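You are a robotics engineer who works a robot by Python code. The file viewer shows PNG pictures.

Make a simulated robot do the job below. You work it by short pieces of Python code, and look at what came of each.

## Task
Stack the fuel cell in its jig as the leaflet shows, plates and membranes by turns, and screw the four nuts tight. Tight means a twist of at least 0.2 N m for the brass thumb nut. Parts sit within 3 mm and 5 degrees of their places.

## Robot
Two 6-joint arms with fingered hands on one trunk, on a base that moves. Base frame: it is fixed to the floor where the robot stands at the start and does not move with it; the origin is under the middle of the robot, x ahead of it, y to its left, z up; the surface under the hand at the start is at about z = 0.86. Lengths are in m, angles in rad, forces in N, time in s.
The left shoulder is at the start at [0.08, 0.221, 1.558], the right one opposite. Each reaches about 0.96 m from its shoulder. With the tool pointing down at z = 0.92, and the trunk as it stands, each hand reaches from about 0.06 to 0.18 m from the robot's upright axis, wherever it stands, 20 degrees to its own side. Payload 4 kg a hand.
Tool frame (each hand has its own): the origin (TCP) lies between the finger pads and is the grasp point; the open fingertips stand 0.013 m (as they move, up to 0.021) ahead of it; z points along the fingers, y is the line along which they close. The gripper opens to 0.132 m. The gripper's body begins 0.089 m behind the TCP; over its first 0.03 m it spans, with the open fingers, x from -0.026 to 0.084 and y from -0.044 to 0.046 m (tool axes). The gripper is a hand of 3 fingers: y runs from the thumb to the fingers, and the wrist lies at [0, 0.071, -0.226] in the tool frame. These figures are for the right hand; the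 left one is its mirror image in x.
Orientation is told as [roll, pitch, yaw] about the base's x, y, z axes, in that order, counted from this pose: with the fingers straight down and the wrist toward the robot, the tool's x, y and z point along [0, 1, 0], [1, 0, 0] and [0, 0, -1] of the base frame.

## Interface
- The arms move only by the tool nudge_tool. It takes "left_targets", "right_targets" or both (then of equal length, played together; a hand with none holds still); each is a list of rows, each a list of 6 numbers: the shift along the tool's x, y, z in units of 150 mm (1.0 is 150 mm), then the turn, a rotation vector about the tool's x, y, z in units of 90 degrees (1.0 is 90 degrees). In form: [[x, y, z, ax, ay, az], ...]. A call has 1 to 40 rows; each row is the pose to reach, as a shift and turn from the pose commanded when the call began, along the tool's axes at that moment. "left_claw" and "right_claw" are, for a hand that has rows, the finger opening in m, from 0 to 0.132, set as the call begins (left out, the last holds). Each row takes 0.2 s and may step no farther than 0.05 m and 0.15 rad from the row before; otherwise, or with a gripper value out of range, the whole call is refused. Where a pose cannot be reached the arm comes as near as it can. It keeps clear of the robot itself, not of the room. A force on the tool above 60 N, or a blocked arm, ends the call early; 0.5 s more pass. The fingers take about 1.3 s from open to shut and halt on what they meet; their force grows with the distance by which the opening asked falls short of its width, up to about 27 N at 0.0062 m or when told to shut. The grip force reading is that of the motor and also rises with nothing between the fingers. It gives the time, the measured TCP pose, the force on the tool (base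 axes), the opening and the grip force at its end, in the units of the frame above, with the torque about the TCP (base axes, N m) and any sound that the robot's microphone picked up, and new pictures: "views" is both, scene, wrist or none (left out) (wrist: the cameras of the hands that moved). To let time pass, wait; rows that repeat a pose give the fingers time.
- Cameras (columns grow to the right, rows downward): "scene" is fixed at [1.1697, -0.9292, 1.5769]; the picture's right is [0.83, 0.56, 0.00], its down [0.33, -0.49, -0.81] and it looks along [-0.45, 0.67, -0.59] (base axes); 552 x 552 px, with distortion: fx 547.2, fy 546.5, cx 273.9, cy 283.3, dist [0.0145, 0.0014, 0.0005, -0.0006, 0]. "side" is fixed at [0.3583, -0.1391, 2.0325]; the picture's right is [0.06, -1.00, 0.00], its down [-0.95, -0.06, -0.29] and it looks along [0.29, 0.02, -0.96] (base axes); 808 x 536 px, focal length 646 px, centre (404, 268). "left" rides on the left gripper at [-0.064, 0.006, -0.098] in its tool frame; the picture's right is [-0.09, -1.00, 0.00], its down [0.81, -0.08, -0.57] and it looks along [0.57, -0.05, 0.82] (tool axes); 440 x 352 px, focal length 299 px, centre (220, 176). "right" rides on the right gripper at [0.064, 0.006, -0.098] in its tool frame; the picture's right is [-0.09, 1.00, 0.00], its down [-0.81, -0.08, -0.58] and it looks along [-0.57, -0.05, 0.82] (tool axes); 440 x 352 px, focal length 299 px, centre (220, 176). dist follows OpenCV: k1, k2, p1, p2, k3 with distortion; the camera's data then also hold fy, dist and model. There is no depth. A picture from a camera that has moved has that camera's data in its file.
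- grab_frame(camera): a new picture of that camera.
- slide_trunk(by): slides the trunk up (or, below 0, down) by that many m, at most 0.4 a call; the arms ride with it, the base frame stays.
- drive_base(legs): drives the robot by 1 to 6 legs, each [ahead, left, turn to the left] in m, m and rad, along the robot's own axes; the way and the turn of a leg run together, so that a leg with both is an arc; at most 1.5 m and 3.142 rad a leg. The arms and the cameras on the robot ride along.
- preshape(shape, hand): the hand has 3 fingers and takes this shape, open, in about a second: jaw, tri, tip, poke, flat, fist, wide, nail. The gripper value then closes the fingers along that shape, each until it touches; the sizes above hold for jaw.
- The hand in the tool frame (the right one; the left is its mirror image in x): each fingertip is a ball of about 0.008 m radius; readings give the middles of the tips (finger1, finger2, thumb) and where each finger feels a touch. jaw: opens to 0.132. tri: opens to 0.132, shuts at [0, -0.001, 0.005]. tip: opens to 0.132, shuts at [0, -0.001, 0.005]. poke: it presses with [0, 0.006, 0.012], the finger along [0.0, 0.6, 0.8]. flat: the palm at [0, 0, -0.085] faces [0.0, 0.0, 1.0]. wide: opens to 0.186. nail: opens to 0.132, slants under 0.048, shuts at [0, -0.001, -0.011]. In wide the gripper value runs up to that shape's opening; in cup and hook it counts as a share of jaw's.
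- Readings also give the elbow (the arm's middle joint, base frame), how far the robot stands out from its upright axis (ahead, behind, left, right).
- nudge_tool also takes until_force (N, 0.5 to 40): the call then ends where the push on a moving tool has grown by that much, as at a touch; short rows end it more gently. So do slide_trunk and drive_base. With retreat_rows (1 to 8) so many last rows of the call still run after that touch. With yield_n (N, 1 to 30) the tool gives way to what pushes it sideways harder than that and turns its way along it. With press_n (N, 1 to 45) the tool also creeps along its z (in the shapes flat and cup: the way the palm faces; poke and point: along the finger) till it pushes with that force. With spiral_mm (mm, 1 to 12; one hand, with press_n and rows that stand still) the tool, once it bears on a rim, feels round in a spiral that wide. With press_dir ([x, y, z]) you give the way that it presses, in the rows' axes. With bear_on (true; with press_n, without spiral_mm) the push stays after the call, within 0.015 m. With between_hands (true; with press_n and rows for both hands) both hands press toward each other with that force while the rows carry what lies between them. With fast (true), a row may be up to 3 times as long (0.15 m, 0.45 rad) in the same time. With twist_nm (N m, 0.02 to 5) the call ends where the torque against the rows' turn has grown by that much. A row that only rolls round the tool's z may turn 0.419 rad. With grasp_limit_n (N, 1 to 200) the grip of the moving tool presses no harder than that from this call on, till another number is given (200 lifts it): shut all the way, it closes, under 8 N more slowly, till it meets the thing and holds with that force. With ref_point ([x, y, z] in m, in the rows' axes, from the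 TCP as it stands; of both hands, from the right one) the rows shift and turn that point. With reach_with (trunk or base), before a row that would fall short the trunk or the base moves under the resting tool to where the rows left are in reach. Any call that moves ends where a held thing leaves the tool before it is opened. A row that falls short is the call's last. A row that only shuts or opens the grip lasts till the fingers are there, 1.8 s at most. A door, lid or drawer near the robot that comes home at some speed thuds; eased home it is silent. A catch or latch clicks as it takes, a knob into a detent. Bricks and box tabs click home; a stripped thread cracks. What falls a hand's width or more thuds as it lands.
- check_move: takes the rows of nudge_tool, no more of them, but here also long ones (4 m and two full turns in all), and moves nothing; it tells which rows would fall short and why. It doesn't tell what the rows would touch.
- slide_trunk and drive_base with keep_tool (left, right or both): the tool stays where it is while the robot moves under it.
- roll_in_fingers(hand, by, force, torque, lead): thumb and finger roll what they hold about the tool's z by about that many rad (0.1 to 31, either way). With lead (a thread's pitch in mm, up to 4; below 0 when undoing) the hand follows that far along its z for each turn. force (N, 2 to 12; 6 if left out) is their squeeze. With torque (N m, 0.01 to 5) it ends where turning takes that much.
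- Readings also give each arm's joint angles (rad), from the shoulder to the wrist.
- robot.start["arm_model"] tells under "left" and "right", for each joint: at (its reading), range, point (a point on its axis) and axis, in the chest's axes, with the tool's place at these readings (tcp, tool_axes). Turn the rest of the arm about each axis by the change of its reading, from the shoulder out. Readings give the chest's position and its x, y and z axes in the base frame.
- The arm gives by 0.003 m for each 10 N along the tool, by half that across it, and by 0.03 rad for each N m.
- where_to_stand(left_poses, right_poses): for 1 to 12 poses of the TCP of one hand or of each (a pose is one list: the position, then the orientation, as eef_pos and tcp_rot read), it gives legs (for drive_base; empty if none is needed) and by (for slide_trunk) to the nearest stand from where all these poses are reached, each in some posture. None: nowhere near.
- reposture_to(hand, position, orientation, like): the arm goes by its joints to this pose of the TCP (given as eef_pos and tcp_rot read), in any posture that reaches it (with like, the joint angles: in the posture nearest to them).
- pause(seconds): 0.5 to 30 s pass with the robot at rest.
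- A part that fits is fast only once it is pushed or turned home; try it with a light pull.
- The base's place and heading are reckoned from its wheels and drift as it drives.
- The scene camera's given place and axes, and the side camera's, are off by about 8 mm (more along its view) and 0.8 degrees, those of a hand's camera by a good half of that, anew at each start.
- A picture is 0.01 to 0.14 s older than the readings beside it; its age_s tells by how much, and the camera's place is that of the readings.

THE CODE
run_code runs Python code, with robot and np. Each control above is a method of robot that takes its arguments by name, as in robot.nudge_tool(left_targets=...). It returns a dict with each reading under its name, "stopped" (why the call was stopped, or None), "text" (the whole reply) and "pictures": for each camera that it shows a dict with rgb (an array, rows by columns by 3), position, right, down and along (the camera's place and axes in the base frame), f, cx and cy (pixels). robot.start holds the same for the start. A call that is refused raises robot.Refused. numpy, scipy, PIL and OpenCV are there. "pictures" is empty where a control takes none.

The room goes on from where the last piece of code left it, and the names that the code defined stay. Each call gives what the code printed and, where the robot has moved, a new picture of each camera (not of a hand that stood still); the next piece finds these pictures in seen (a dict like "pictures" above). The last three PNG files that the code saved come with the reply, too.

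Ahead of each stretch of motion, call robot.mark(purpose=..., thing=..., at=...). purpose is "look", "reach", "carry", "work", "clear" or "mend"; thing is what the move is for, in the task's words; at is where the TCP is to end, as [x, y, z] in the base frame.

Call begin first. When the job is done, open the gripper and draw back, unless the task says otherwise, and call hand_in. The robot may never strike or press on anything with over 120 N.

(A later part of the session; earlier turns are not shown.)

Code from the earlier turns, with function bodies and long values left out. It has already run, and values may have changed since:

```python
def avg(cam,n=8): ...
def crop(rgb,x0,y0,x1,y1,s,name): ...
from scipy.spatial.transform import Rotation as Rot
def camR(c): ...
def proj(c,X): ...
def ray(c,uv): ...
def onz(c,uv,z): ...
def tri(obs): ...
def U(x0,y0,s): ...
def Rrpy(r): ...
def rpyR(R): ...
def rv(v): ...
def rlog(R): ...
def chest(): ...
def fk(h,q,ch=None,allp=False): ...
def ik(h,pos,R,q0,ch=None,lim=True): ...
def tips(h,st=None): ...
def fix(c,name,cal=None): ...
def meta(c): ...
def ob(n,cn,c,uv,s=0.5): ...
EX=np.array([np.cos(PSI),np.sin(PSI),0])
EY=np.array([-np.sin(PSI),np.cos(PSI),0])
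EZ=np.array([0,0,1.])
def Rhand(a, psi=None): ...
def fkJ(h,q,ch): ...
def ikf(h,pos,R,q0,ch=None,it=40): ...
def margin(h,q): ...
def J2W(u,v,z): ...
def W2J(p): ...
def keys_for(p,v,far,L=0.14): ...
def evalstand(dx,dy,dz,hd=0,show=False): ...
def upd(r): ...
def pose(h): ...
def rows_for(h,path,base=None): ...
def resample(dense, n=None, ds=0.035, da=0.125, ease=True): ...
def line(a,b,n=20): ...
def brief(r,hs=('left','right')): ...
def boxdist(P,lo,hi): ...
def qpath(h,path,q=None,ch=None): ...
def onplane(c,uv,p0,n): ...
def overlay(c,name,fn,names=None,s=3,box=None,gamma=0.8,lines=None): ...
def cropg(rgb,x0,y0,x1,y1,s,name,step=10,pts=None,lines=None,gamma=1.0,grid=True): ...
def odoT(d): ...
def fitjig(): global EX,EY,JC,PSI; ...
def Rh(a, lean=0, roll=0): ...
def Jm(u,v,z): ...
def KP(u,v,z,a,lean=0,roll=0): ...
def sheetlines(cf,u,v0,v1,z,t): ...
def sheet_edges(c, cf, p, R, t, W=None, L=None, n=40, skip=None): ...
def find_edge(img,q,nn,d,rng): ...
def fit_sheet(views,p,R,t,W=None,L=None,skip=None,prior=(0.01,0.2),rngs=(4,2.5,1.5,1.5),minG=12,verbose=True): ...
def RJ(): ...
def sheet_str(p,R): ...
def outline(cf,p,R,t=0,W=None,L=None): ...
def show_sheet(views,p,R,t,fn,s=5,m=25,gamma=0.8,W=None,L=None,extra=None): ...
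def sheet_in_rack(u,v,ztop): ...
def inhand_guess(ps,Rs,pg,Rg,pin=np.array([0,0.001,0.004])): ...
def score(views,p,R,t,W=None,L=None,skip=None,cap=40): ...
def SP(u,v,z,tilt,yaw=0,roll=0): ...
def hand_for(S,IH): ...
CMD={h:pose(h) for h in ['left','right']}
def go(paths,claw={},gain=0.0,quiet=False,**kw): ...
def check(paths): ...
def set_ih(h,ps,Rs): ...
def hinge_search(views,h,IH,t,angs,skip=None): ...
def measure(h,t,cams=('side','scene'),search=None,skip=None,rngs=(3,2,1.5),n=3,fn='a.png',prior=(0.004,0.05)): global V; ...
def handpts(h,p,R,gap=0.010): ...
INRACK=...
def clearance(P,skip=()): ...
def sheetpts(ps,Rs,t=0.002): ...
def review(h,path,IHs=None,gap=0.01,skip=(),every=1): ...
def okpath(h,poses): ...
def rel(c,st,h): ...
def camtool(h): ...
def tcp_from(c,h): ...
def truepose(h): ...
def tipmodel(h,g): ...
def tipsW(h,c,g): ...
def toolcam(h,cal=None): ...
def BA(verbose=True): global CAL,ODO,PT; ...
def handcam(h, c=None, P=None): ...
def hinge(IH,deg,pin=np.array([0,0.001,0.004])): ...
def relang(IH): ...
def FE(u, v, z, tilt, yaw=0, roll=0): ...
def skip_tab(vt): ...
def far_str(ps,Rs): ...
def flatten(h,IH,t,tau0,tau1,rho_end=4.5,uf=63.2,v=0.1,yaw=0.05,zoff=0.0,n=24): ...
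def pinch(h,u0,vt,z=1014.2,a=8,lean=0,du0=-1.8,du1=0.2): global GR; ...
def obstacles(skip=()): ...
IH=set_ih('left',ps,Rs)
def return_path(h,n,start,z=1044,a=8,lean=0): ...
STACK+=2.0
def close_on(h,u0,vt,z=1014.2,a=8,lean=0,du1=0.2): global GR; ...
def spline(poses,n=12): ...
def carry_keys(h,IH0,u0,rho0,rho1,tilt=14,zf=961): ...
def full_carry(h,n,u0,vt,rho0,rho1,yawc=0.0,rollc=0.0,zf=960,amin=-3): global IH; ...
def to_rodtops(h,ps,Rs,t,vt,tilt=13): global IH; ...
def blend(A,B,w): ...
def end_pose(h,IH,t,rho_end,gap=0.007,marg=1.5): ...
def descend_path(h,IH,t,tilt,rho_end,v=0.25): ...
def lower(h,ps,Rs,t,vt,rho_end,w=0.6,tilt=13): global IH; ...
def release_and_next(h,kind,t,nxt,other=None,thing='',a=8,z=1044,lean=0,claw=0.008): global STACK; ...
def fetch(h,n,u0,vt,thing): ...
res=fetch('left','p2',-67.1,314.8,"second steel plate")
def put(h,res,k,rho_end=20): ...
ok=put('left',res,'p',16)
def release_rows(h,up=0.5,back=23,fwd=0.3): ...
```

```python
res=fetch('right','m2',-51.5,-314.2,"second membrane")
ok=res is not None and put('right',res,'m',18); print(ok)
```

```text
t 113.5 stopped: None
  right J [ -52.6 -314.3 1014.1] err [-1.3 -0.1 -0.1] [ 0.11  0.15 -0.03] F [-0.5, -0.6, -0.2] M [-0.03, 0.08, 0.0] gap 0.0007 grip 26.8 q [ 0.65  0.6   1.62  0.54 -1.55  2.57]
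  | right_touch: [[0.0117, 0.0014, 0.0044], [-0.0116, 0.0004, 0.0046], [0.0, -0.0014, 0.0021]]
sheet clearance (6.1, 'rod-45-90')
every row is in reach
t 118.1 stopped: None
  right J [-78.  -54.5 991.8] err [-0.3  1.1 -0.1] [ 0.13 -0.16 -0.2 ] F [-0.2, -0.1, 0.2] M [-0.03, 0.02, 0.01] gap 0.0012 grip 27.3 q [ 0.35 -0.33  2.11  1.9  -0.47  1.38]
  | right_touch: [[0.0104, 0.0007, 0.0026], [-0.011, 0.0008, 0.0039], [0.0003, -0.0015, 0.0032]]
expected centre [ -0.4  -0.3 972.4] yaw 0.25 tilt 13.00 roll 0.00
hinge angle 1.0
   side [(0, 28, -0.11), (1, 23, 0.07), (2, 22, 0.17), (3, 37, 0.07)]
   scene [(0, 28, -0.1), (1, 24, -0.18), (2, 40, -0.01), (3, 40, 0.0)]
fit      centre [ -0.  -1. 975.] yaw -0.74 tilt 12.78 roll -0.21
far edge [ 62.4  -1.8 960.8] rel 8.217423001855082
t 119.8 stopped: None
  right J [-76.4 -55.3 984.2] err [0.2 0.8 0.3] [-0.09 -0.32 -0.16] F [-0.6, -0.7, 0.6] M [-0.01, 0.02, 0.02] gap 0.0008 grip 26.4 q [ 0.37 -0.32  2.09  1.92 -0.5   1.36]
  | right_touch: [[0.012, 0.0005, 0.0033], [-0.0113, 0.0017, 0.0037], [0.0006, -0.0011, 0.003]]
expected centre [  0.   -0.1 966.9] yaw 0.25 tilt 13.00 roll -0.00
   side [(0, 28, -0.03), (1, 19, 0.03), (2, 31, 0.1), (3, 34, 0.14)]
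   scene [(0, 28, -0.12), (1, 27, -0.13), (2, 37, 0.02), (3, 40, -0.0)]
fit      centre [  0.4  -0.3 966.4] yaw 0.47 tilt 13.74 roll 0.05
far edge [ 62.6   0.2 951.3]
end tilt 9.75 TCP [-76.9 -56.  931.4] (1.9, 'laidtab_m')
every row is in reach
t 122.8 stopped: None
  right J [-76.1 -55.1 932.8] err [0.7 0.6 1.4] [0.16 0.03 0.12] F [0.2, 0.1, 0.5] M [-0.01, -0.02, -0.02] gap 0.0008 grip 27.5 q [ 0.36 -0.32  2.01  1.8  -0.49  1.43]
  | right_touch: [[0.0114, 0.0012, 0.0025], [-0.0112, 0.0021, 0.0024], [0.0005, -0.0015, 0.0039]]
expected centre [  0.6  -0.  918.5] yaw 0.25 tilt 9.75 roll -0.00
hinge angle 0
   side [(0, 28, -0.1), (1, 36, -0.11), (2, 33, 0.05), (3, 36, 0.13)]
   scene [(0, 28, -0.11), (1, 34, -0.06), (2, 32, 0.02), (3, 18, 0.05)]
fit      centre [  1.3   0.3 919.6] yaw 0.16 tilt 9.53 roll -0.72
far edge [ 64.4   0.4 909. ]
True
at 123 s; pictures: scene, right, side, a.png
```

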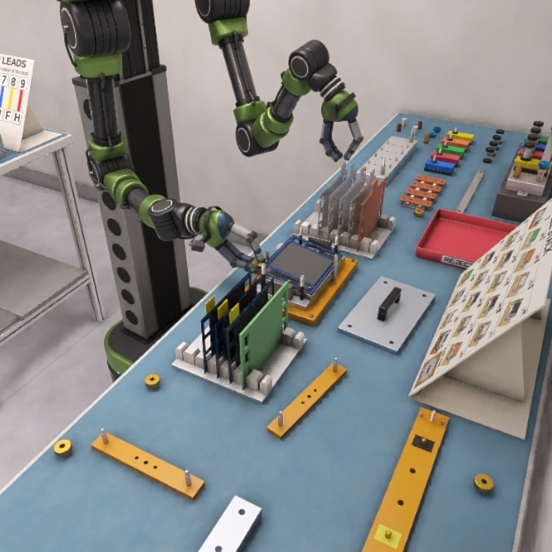

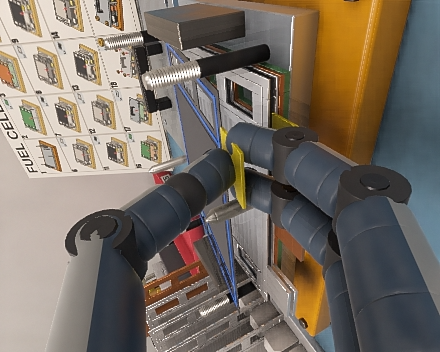

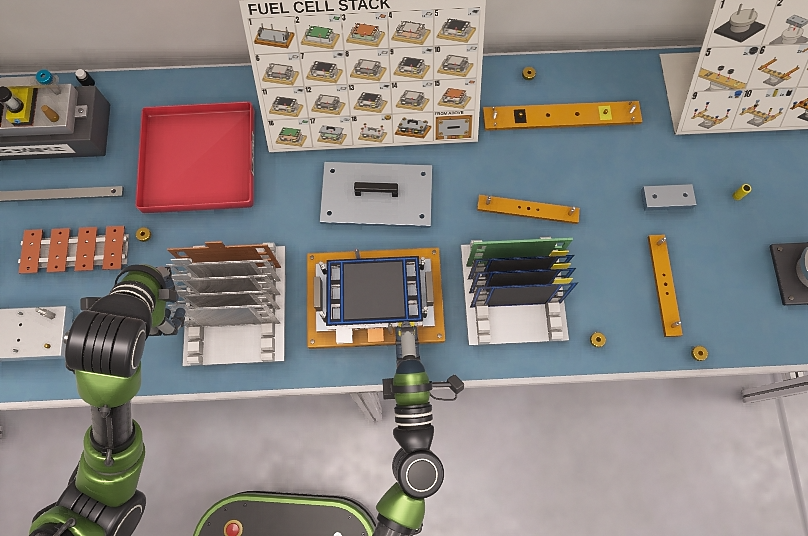

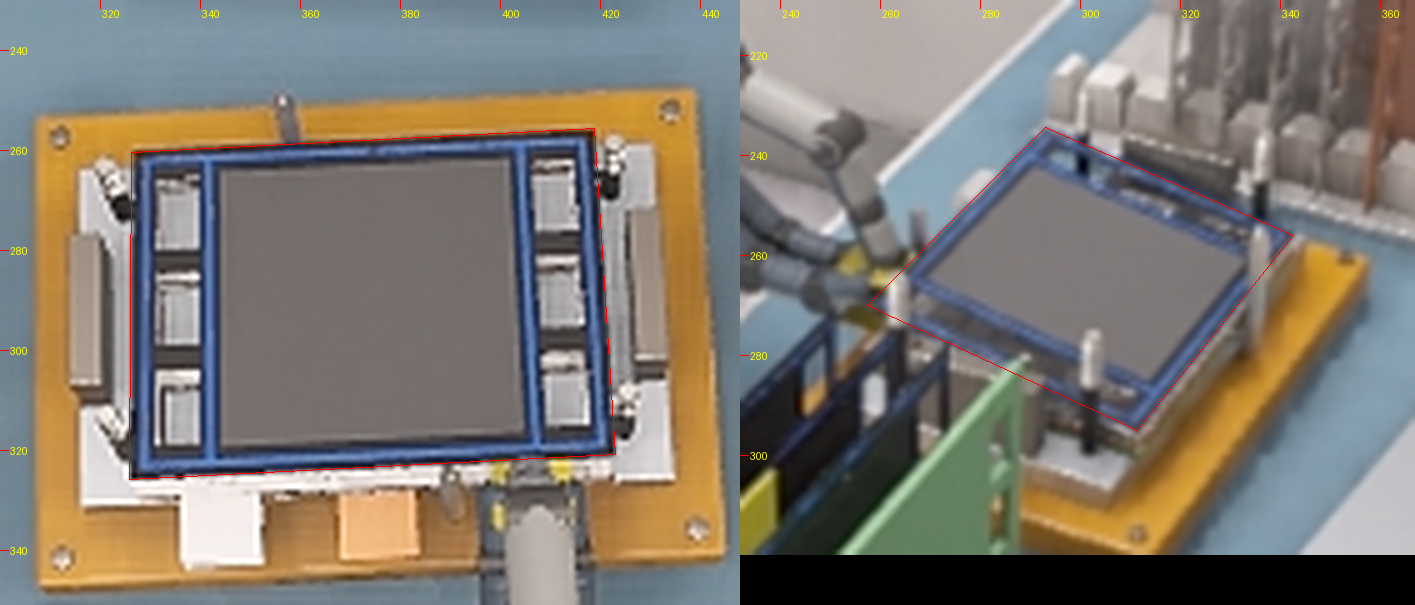

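```python
def release_rows(h,up=0.5,back=None,fwd=0.3,uend=-104):
    p,R=CMD[h]; back=W2J(p)[0]*1000-uend; o=[(p+EX*fwd/1000+EZ*up/1000,R),(p+EX*(fwd-1)/1000+EZ*up/1000,R)]; last=up
    for du in -back*np.array([0.22,0.43,0.61,0.79]):
        dz=last
        while dz-0.5>=max(-9,last-4) and W2J(p)[2]*1000+dz-0.5>STACK+9 and clearance(handpts(h,p+EX*du/1000+EZ*(dz-0.5)/1000,R,0.008),skip=('pinN',))[0]>=2.0: dz-=0.5
        last=dz; o.append((p+EX*du/1000+EZ*dz/1000,R))
    o.append((p-EX*back/1000+EZ*(last+2)/1000,R)); print('release',[(W2J(x[0])*1000).round(1)[[0,2]].tolist() for x in o])
    return o
def return_path(h,n,start,z=1044,a=8,lean=0):
    s=1 if h=='left' else -1; u0=INRACK[n]; vt=s*(258.8+(55.3 if n[0] in 'mp' else 0)); us,vs,zs=W2J(start[0])*1000
    ub=-104 if h=='right' else -108
    K=[start,KP(ub,vs+s*14,zs+55,56),KP((ub*0.6+u0*0.4) if h=='right' else ub*0.7+u0*0.3,s*150,1048,39),KP(ub*0.15+u0*0.85,vt-s*48,1060,18 if a>0 else 5),KP(u0-1.8,vt,z,a,lean)]
    return resample(spline(K),ds=0.037,da=0.125)
release_and_next('right','m',2.0,'m3',('left',KP(-36.7-2.9,315.0,1014.6,11)),"second membrane; left hand reaches the third plate's tab")
```

```text
release [[-76.6, 931.9], [-77.6, 931.9], [-82.8, 929.9], [-88.5, 928.4], [-93.4, 926.4], [-98.3, 922.4], [-104.0, 924.4]]
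min clearance (11.3, 'm3tab')
every row is in reach
t 127.9 stopped: None
  right J [ -25.8 -313.5 1043.8] err [-0.2  0.6 -0.2] [0.11 0.15 0.2 ] F [-0.1, 0.0, 0.2] M [-0.01, 0.03, 0.01] gap 0.007 grip 0.0 q [ 0.62  0.69  1.57  0.52 -1.57  2.6 ]
  left J [ -37.9  314.3 1015.3] err [ 1.7 -0.7  0.7] [0.28 0.11 0.18] F [-1.2, 0.1, 0.3] M [-0.02, -0.02, 0.0] gap 0.0092 grip 0.1 q [-0.38  0.28  2.16 -0.37 -1.6  -2.83]
   side [(0, 25, -0.14), (1, 37, -0.07), (2, 35, 0.23), (3, 40, 0.15)]
   scene [(0, 28, -0.01), (1, 34, 0.01), (2, 27, 0.09), (3, 9, 0.75)]
laid centre [  0.5  -0.  908.8] yaw 0.21 tilt 0.09 roll -1.16
at 128 s; pictures: scene, right, left, side, a.png, b.png
```

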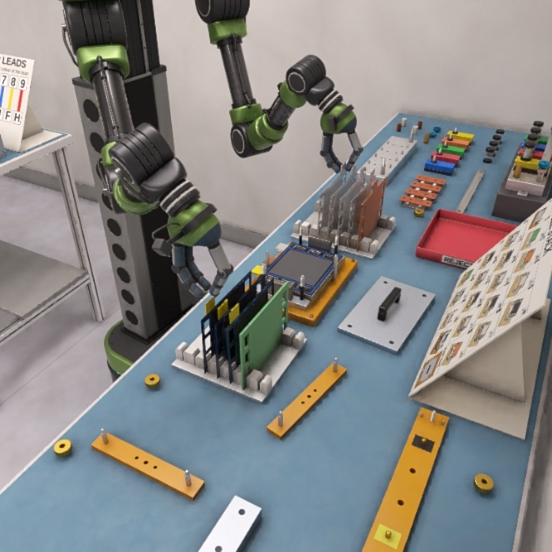

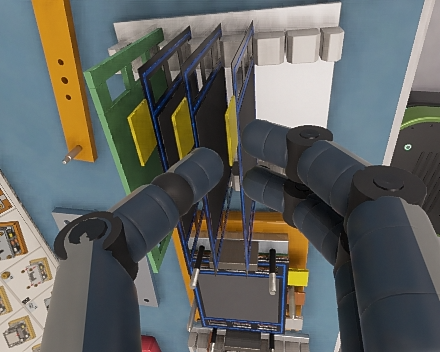

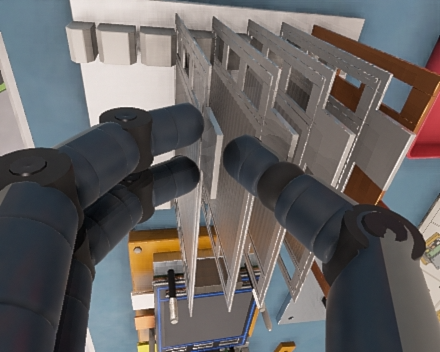

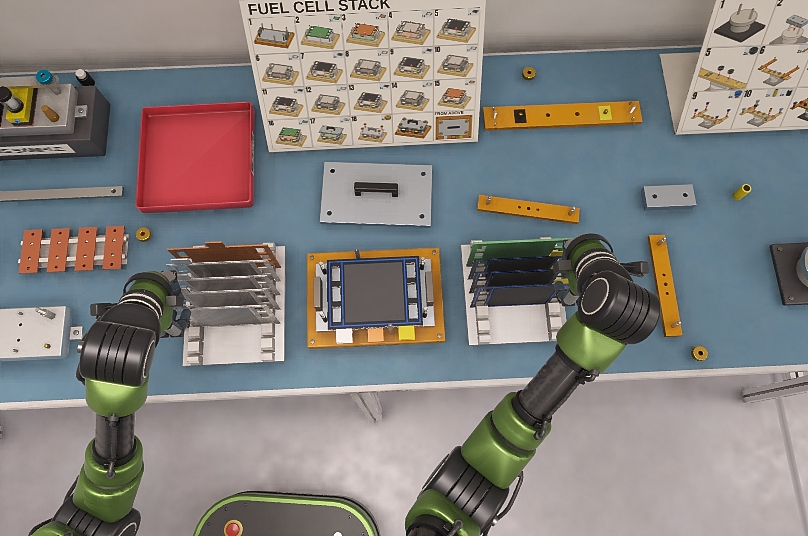

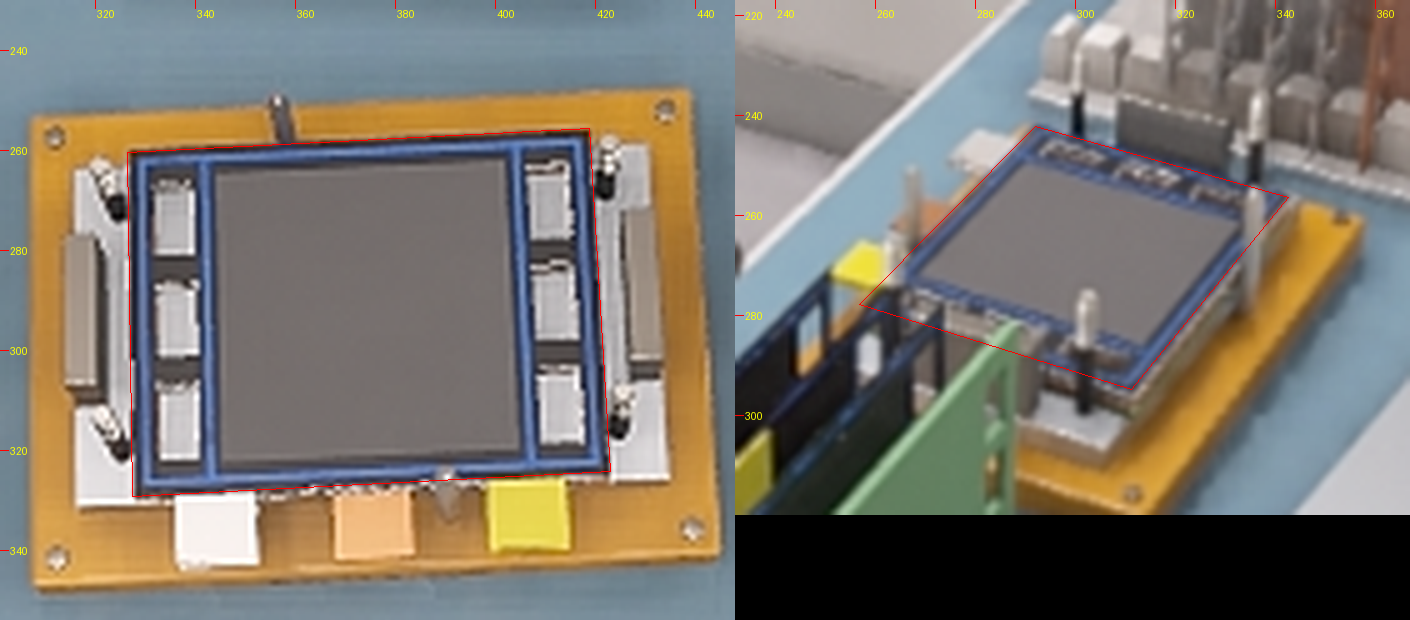

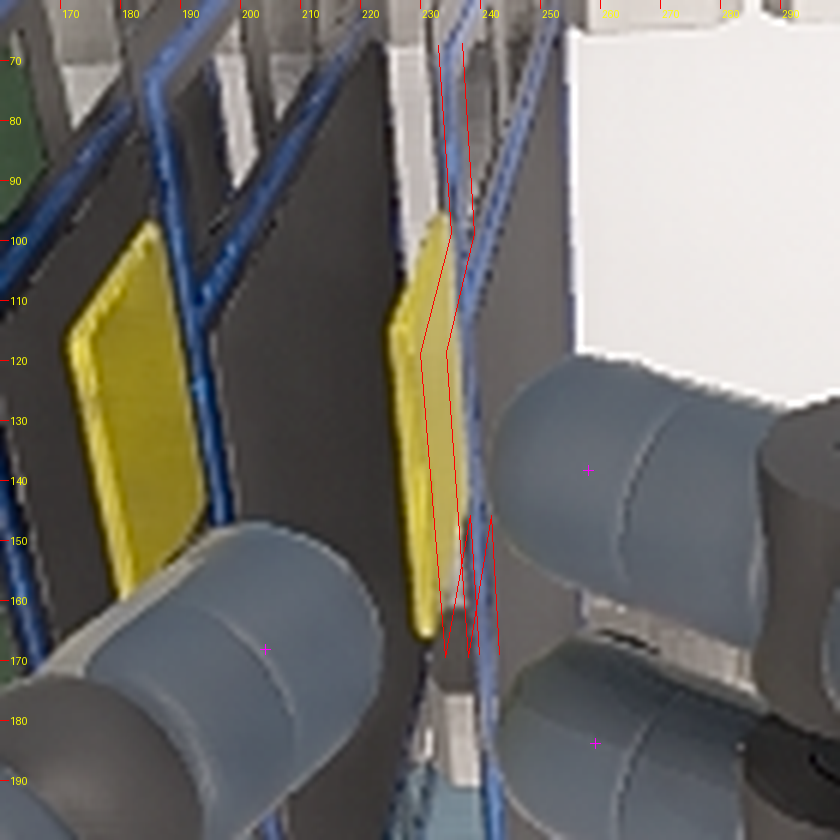

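```python
def carry_keys(h,IH0,u0,rho0,rho1,tilt=14,zf=961):
    s=1 if h=='left' else -1; r0=relang(IH0)
    F=[(u0+8,s*200,963,80,rho0),(u0+14,s*82,969,68,rho0-0.5),((u0+14+62)/2+10,s*22,970,38,(rho0+rho1)/2-0.5),(62,0,zf,tilt,rho1)]
    return [hand_for(FE(*f[:4],0.25 if i==3 else 0),hinge(IH0,f[4]-r0)) for i,f in enumerate(F)]
res=fetch('left','p3',-40.0,315.0,"third steel plate")
ok=res is not None and put('left',res,'p',16); print(ok)
```

```text
t 129.2 stopped: None
  left J [ -38.8  313.9 1013.7] err [ 1.  -1.1 -0.5] [-0.    0.04  0.13] F [-1.6, 0.4, -0.6] M [-0.03, 0.09, 0.03] gap 0.0023 grip 26.6 q [-0.36  0.31  2.13 -0.35 -1.65 -2.84]
  | left_touch: [[-0.0125, 0.001, 0.0059], [0.0115, 0.0008, 0.0056], [-0.0001, -0.0018, 0.0018]]
sheet clearance (8.8, 'rod4590')
every row is in reach
t 134.1 stopped: None
  left J [-76.5  53.6 994.4] err [ 1.9 -1.   1. ] [ 0.19  0.19 -0.37] F [-0.4, 0.2, -1.7] M [0.04, 0.06, -0.01] gap 0.0023 grip 27.0 q [-1.06  0.24  1.43 -2.03 -1.15 -1.43]
  | left_touch: [[-0.0103, 0.0017, 0.0044], [0.0114, 0.003, 0.0037], [-0.0003, -0.0016, 0.0025]]
expected centre [ -0.4  -0.3 974.4] yaw 0.25 tilt 13.00 roll -0.00
hinge angle 4.5
   side [(0, 22, -0.55), (1, 40, -0.08), (2, 36, 0.05), (3, 40, 0.01)]
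   scene [(0, 23, -0.21), (1, 40, -0.47), (2, 40, -0.04), (3, 40, 0.02)]
fit      centre [  2.5  -1.4 979.8] yaw -0.10 tilt 10.19 roll 0.11
far edge [ 65.5  -1.5 968.5] rel 3.5038803394173628
t 135.2 stopped: None
  left J [-79.5  54.2 982.4] err [ 0.9 -1.2 -1.9] [ 0.13 -0.1  -0.02] F [0.5, -0.9, 0.1] M [0.04, 0.08, 0.01] gap 0.0023 grip 27.6 q [-1.07  0.24  1.43 -1.98 -1.16 -1.46]
  | left_touch: [[-0.0107, 0.0013, 0.0041], [0.0122, 0.002, 0.0038], [0.0003, -0.0007, 0.0024]]
expected centre [  0.   -0.1 966.9] yaw 0.25 tilt 13.00 roll 0.00
   side [(0, 22, -0.53), (1, 40, -0.0), (2, 33, -0.08), (3, 40, -0.11)]
   scene [(0, 9, -1.88), (1, 40, -0.33), (2, 28, -0.11), (3, 40, 0.07)]
fit      centre [ -0.1   1.4 966.3] yaw 0.50 tilt 12.52 roll -0.08
far edge [ 62.4   2.  952.5]
end tilt 9.0 TCP [-80.3  54.6 933.5] (1.7, 'laidtab_p')
every row is in reach
t 138.1 stopped: None
  left J [-78.5  53.3 932. ] err [ 1.8 -1.5 -1.5] [0.26 0.08 0.23] F [-0.1, 0.3, 0.9] M [0.04, -0.09, -0.01] gap 0.0016 grip 26.8 q [-1.06  0.24  1.39 -1.83 -1.15 -1.48]
  | left_touch: [[-0.011, 0.0014, 0.0032], [0.0119, 0.0021, 0.0035], [0.0001, -0.001, 0.0034]]
expected centre [  0.5  -0.  920.2] yaw 0.25 tilt 9.00 roll 0.00
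hinge angle 1
   side [(0, 21, -0.53), (1, 40, -0.11), (2, 36, 0.0), (3, 38, -0.01)]
   scene [(0, 28, -0.12), (1, 36, -0.23), (2, 37, -0.01), (3, 29, 0.07)]
fit      centre [  0.5   0.  921.2] yaw -0.22 tilt 9.07 roll -0.30
far edge [ 63.7  -0.2 911.1]
True
at 138 s; pictures: scene, left, side, a.png
```

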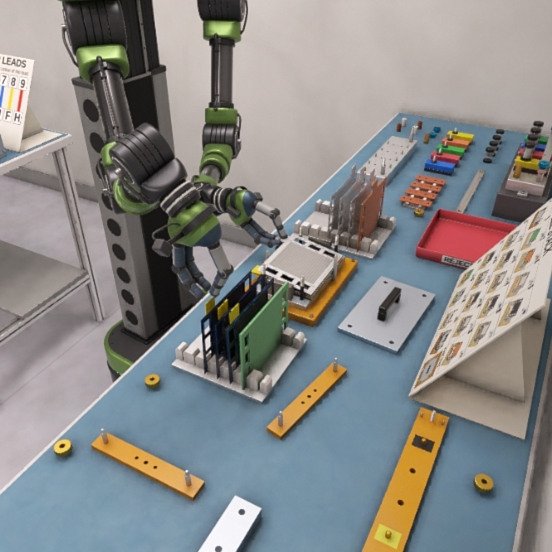

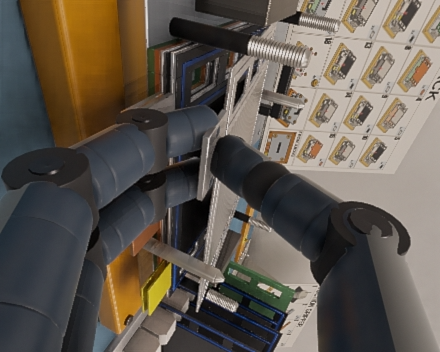

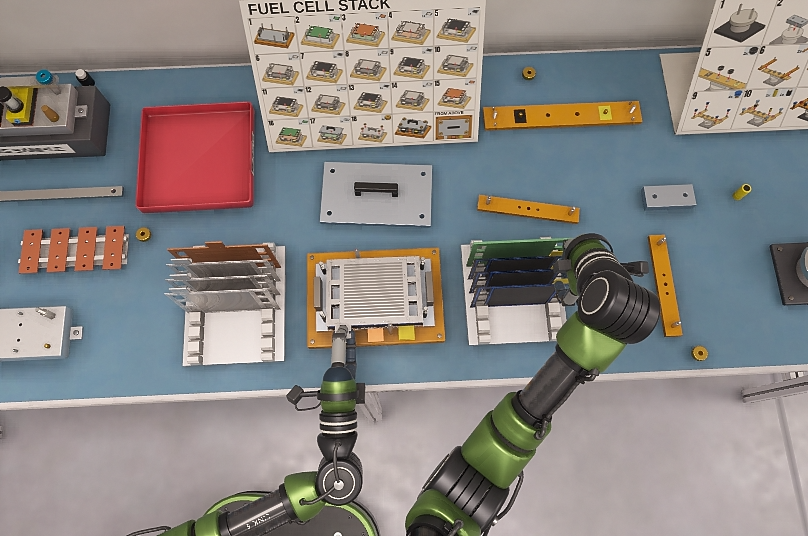

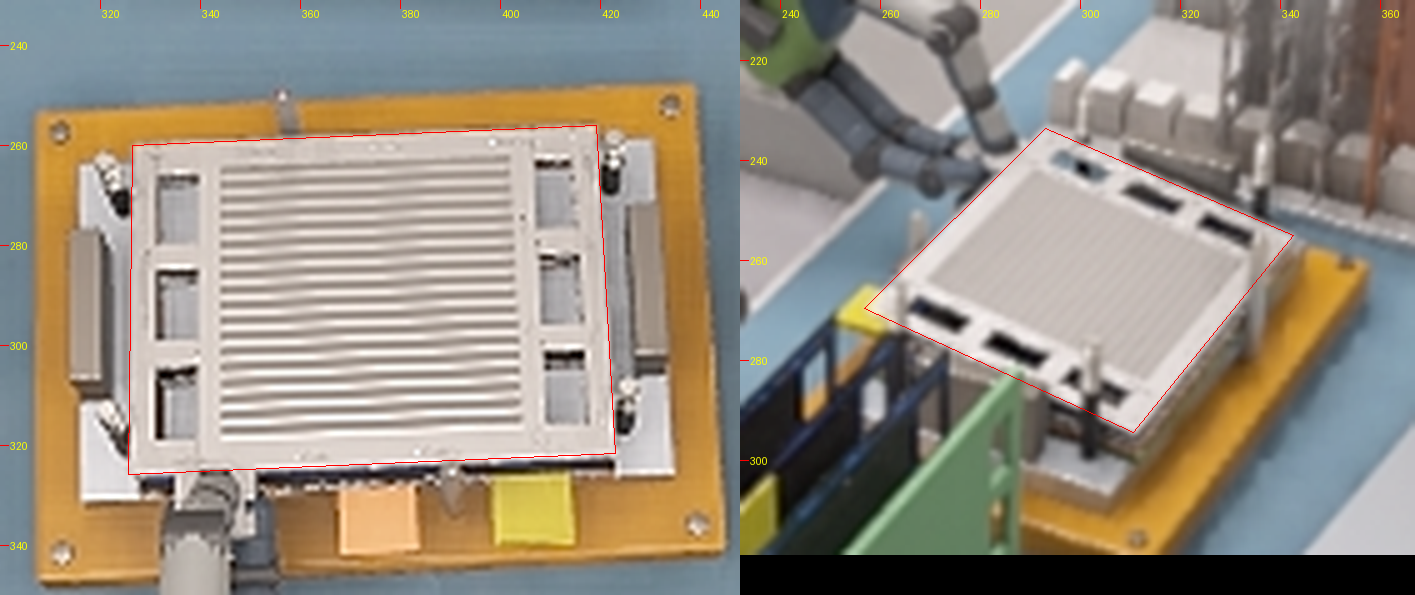

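```python
def to_rodtops(h,ps,Rs,t,vt,tilt=13):
    global IH
    if h=='left': ps=ps+EY*0.001     # the left arm has come out about 1 mm farther left after this step each time
    IH=set_ih(h,ps,Rs); tg=hand_for(FE(62.4,0.15,952.5,tilt,0.25),IH)
    r=go({h:resample(line(CMD[h],tg),n=3,ease=False)+[tg]})
    a,b=measure(h,t,skip=skip_tab(vt)); print('far edge',far_str(a,b)); return a,b
release_and_next('left','p',2.0,'p4',('right',KP(-21.4-2.0,-315.2,1014.2,9)),"third steel plate; right hand reaches the third membrane's tab")
```

```text
release [[-80.0, 934.0], [-81.0, 934.0], [-85.5, 932.5], [-90.5, 930.5], [-94.8, 928.5], [-99.0, 924.5], [-104.0, 926.5]]
min clearance (11.3, 'p4tab')
every row is in reach
t 143.6 stopped: None
  left J [ -13.9  314.5 1045.5] err [2.  0.4 1.5] [-0.06  0.21  0.12] F [0.2, -0.5, 0.9] M [-0.02, 0.03, 0.02] gap 0.0087 grip 0.0 q [-0.34  0.41  2.08 -0.33 -1.7  -2.88]
  right J [ -23.  -314.9 1015.5] err [0.4 0.3 1.3] [0.28 0.06 0.06] F [-1.0, 0.1, 0.6] M [0.0, 0.02, -0.03] gap 0.006 grip 0.0 q [ 0.62  0.65  1.54  0.53 -1.49  2.57]
  | right_touch: [-, -, [-0.0001, -0.0283, -0.0029]]
   side [(0, 12, -0.78), (1, 40, -0.05), (2, 40, 0.33), (3, 40, 0.07)]
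   scene [(0, 26, -0.05), (1, 35, -0.19), (2, 40, -0.02), (3, 33, 0.07)]
laid centre [  1.    0.7 911. ] yaw -0.24 tilt 0.32 roll -0.54
at 144 s; pictures: scene, right, left, side, a.png, b.png
```

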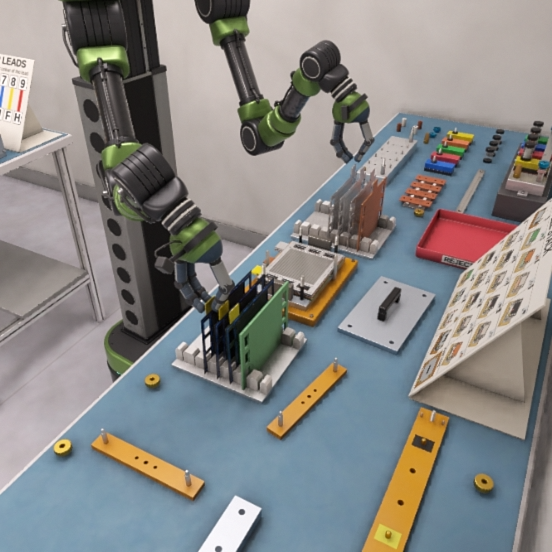

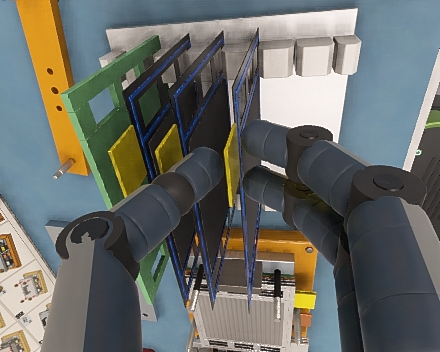

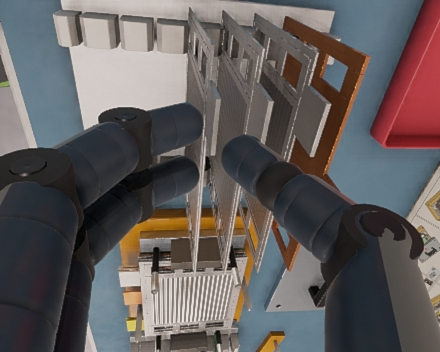

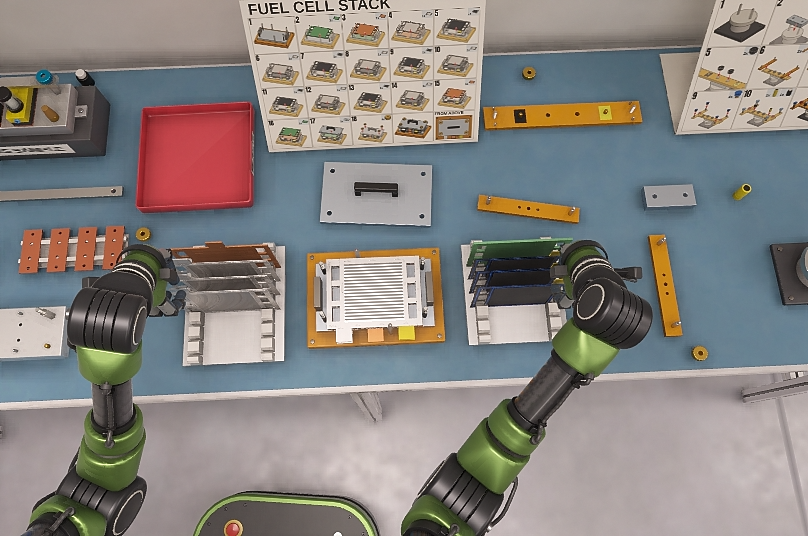

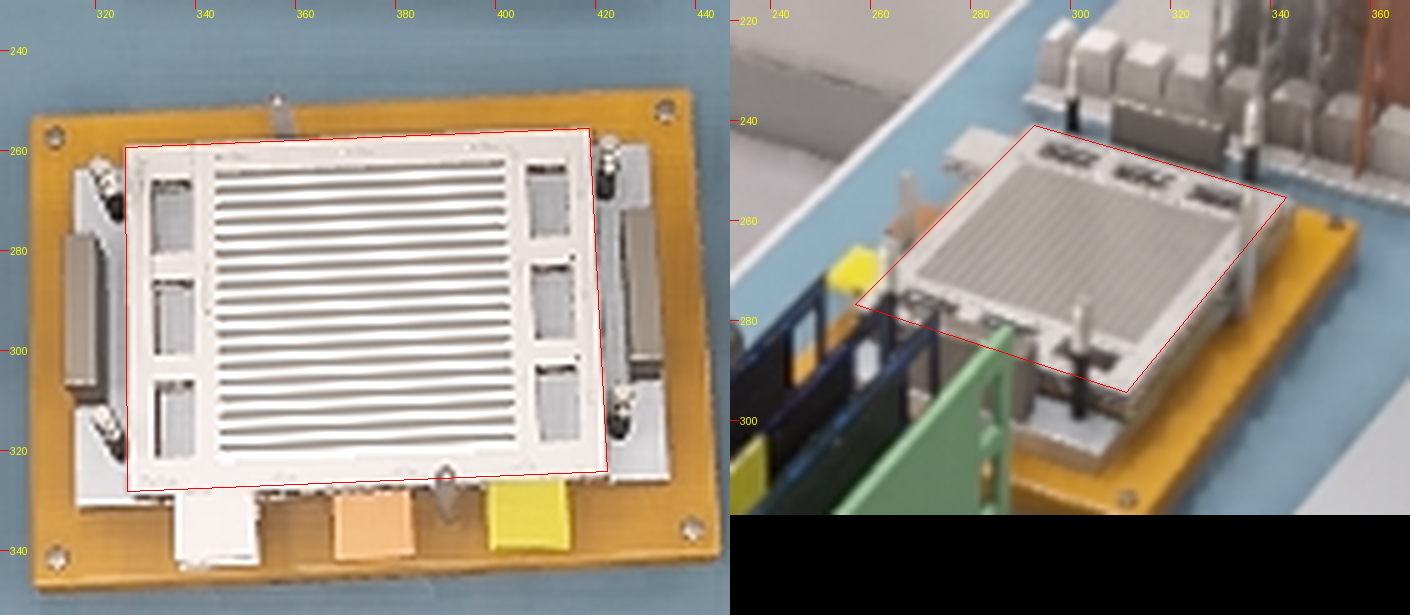

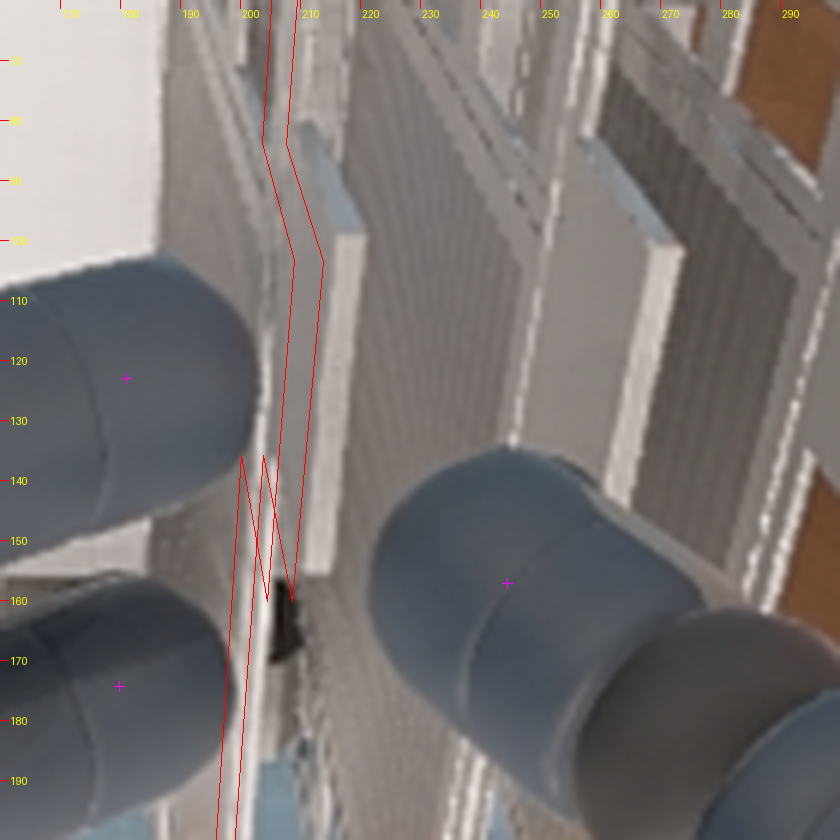

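```python
res=fetch('right','m3',-24.0,-315.2,"third membrane")
ok=res is not None and put('right',res,'m',18); print(ok)
```

```text
t 144.7 stopped: None
  right J [ -25.4 -313.8 1013.9] err [-1.6  1.4 -0.3] [-0.11  0.21  0.11] F [-0.4, -0.6, -0.4] M [-0.02, 0.07, -0.02] gap 0.0 grip 27.2 q [ 0.62  0.65  1.54  0.51 -1.5   2.57]
  | right_touch: [[0.012, 0.0004, 0.0046], [-0.0127, 0.0004, 0.0056], [-0.0006, -0.0011, 0.0017]]
sheet clearance (6.9, 'rod4590')
every row is in reach
t 149.4 stopped: None
  right J [-77.8 -55.2 991.3] err [-0.1  0.4 -0.6] [-0.07  0.3  -0.05] F [-0.2, -0.2, -0.1] M [-0.01, 0.0, 0.03] gap 0.0002 grip 27.0 q [ 0.35 -0.33  2.12  1.87 -0.47  1.41]
  | right_touch: [[0.0108, 0.0008, 0.005], [-0.0113, 0.0008, 0.0037], [-0.0002, 0.0002, 0.0032]]
expected centre [ -0.4  -0.3 972.4] yaw 0.25 tilt 13.00 roll 0.00
hinge angle 1.0
   side [(0, 28, -0.11), (1, 20, -0.01), (2, 21, -0.05), (3, 33, 0.03)]
   scene [(0, 28, -0.07), (1, 25, -0.14), (2, 40, -0.01), (3, 40, -0.0)]
fit      centre [ -0.7   0.3 974. ] yaw 0.58 tilt 13.89 roll 0.02
far edge [ 61.5   0.9 958.6] rel 7.109798361014125
t 151.2 stopped: None
  right J [-76.6 -54.5 985.3] err [1.  1.2 1.7] [0.19 0.22 0.07] F [0.1, -0.7, 0.0] M [-0.02, 0.0, 0.02] gap 0.0002 grip 26.5 q [ 0.35 -0.33  2.08  1.98 -0.47  1.29]
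  | right_touch: [[0.011, 0.0017, 0.0043], [-0.0111, 0.0006, 0.0034], [-0.0004, -0.0001, 0.0031]]
expected centre [  0.   -0.1 966.9] yaw 0.25 tilt 13.00 roll 0.00
   side [(0, 28, -0.06), (1, 21, -0.06), (2, 26, 0.18), (3, 30, 0.2)]
   scene [(0, 28, -0.12), (1, 29, -0.1), (2, 39, -0.03), (3, 38, 0.0)]
fit      centre [  0.8   0.  966.9] yaw 0.65 tilt 13.44 roll 0.20
far edge [ 63.    0.8 952. ]
end tilt 9.5 TCP [-78.1 -55.6 934.6] (1.5, 'laidtab_m')
every row is in reach
t 154.3 stopped: None
  right J [-77.3 -54.4 935.2] err [0.8 0.9 0.6] [0.13 0.11 0.07] F [0.1, -0.3, 0.2] M [-0.02, -0.1, 0.02] gap 0.0003 grip 27.0 q [ 0.34 -0.33  2.02  1.82 -0.45  1.41]
  | right_touch: [[0.011, 0.0012, 0.0027], [-0.0117, 0.001, 0.0025], [-0.0002, -0.0013, 0.0039]]
expected centre [  0.6  -0.  922.3] yaw 0.25 tilt 9.50 roll 0.00
hinge angle 1
   side [(0, 28, -0.05), (1, 39, -0.06), (2, 34, 0.12), (3, 35, 0.21)]
   scene [(0, 28, -0.09), (1, 34, -0.05), (2, 35, 0.01), (3, 19, 0.12)]
fit      centre [  0.4   0.3 922.7] yaw 0.08 tilt 9.09 roll -0.50
far edge [ 63.6   0.3 912.5]
True
at 154 s; pictures: scene, right, side, a.png
```

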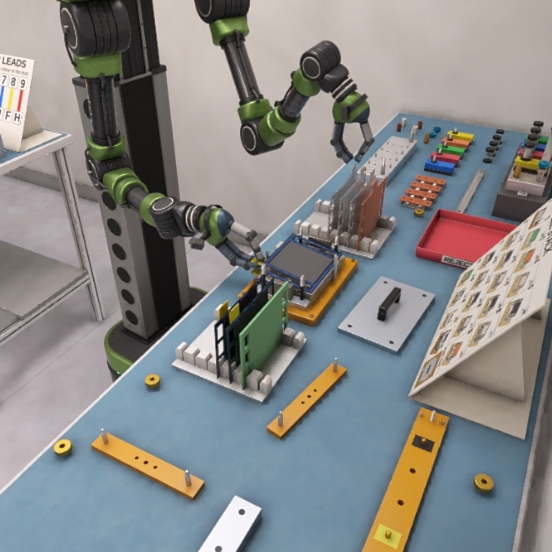

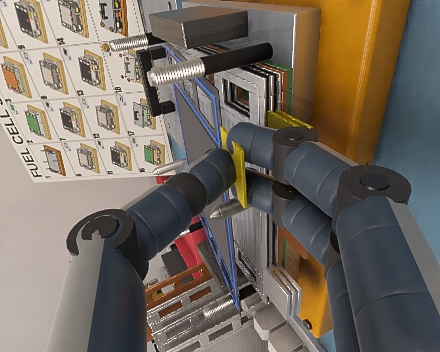

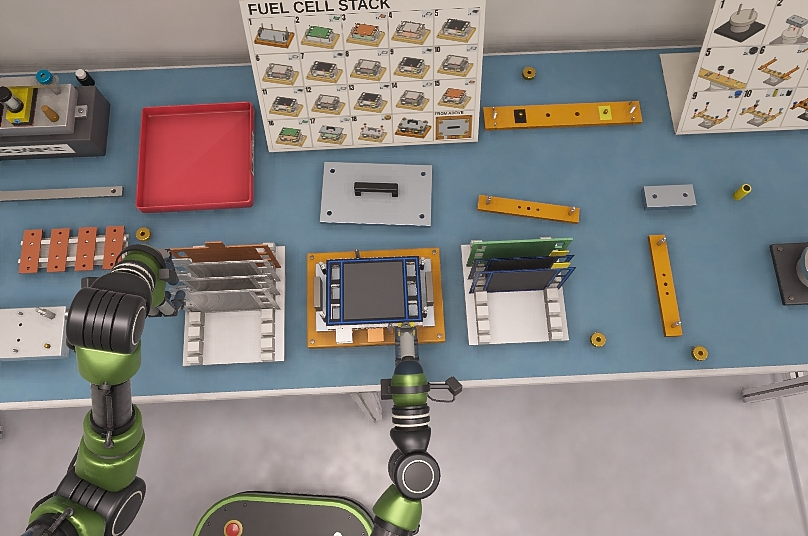

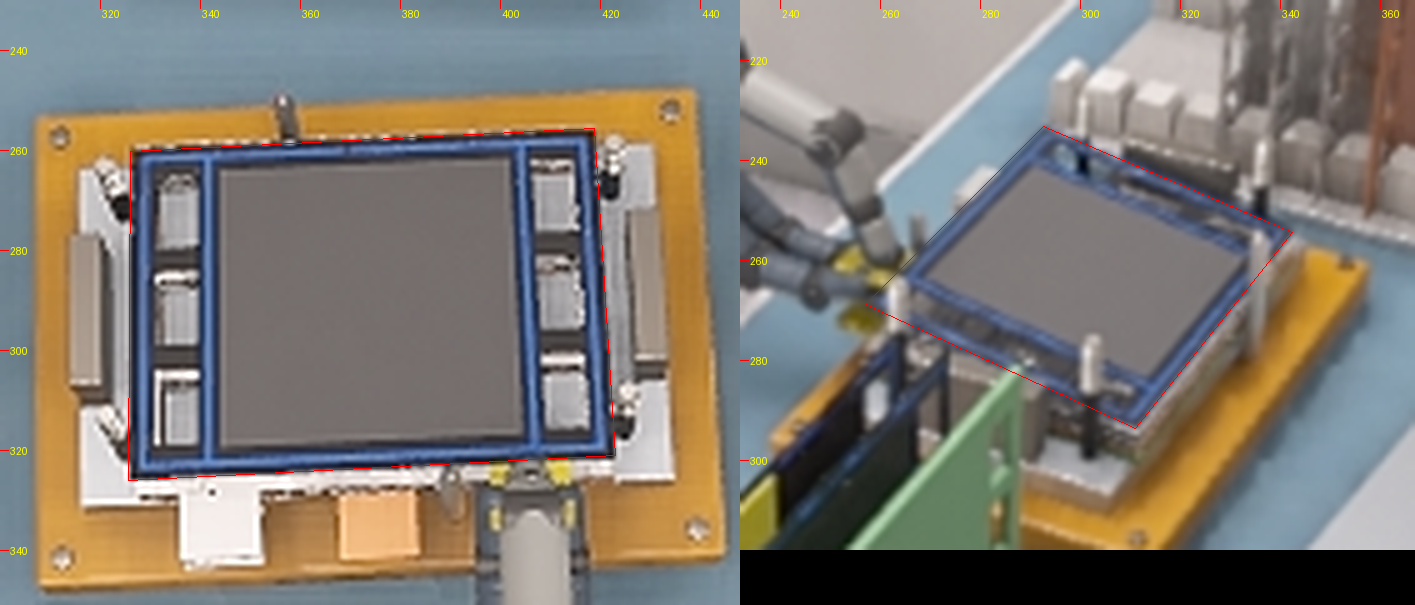

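```python
INRACK['m4']=5.0
release_and_next('right','m',2.0,'m4',('left',KP(-11.1-2.7,315.3,1014.4,11)),"third membrane; left hand reaches the fourth plate's tab")
```

```text
release [[-77.8, 935.1], [-78.8, 935.1], [-83.8, 934.1], [-89.2, 932.1], [-93.9, 930.1], [-98.6, 926.1], [-104.0, 928.1]]
min clearance (11.3, 'm4tab')
every row is in reach
t 159.8 stopped: None
  right J [   1.3 -312.6 1043.7] err [-1.9  1.5 -0.3] [ 0.28 -0.08 -0.06] F [0.1, 0.9, -0.2] M [0.02, -0.02, 0.01] gap 0.0087 grip 0.1 q [ 0.59  0.73  1.48  0.5  -1.51  2.6 ]
  left J [ -14.   314.5 1014.1] err [-0.2 -0.8 -0.3] [0.06 0.29 0.19] F [-0.2, 0.5, 1.0] M [-0.01, -0.01, 0.01] gap 0.0087 grip 0.1 q [-0.35  0.32  2.09 -0.35 -1.57 -2.84]
   side [(0, 25, -0.06), (1, 39, -0.14), (2, 37, 0.13), (3, 37, 0.19)]
   scene [(0, 28, -0.08), (1, 31, 0.09), (2, 26, 0.39), (3, 28, -0.07)]
laid centre [  0.9  -0.2 912.1] yaw 0.48 tilt 0.35 roll -0.31
at 160 s; pictures: scene, right, left, side, a.png, b.png
```

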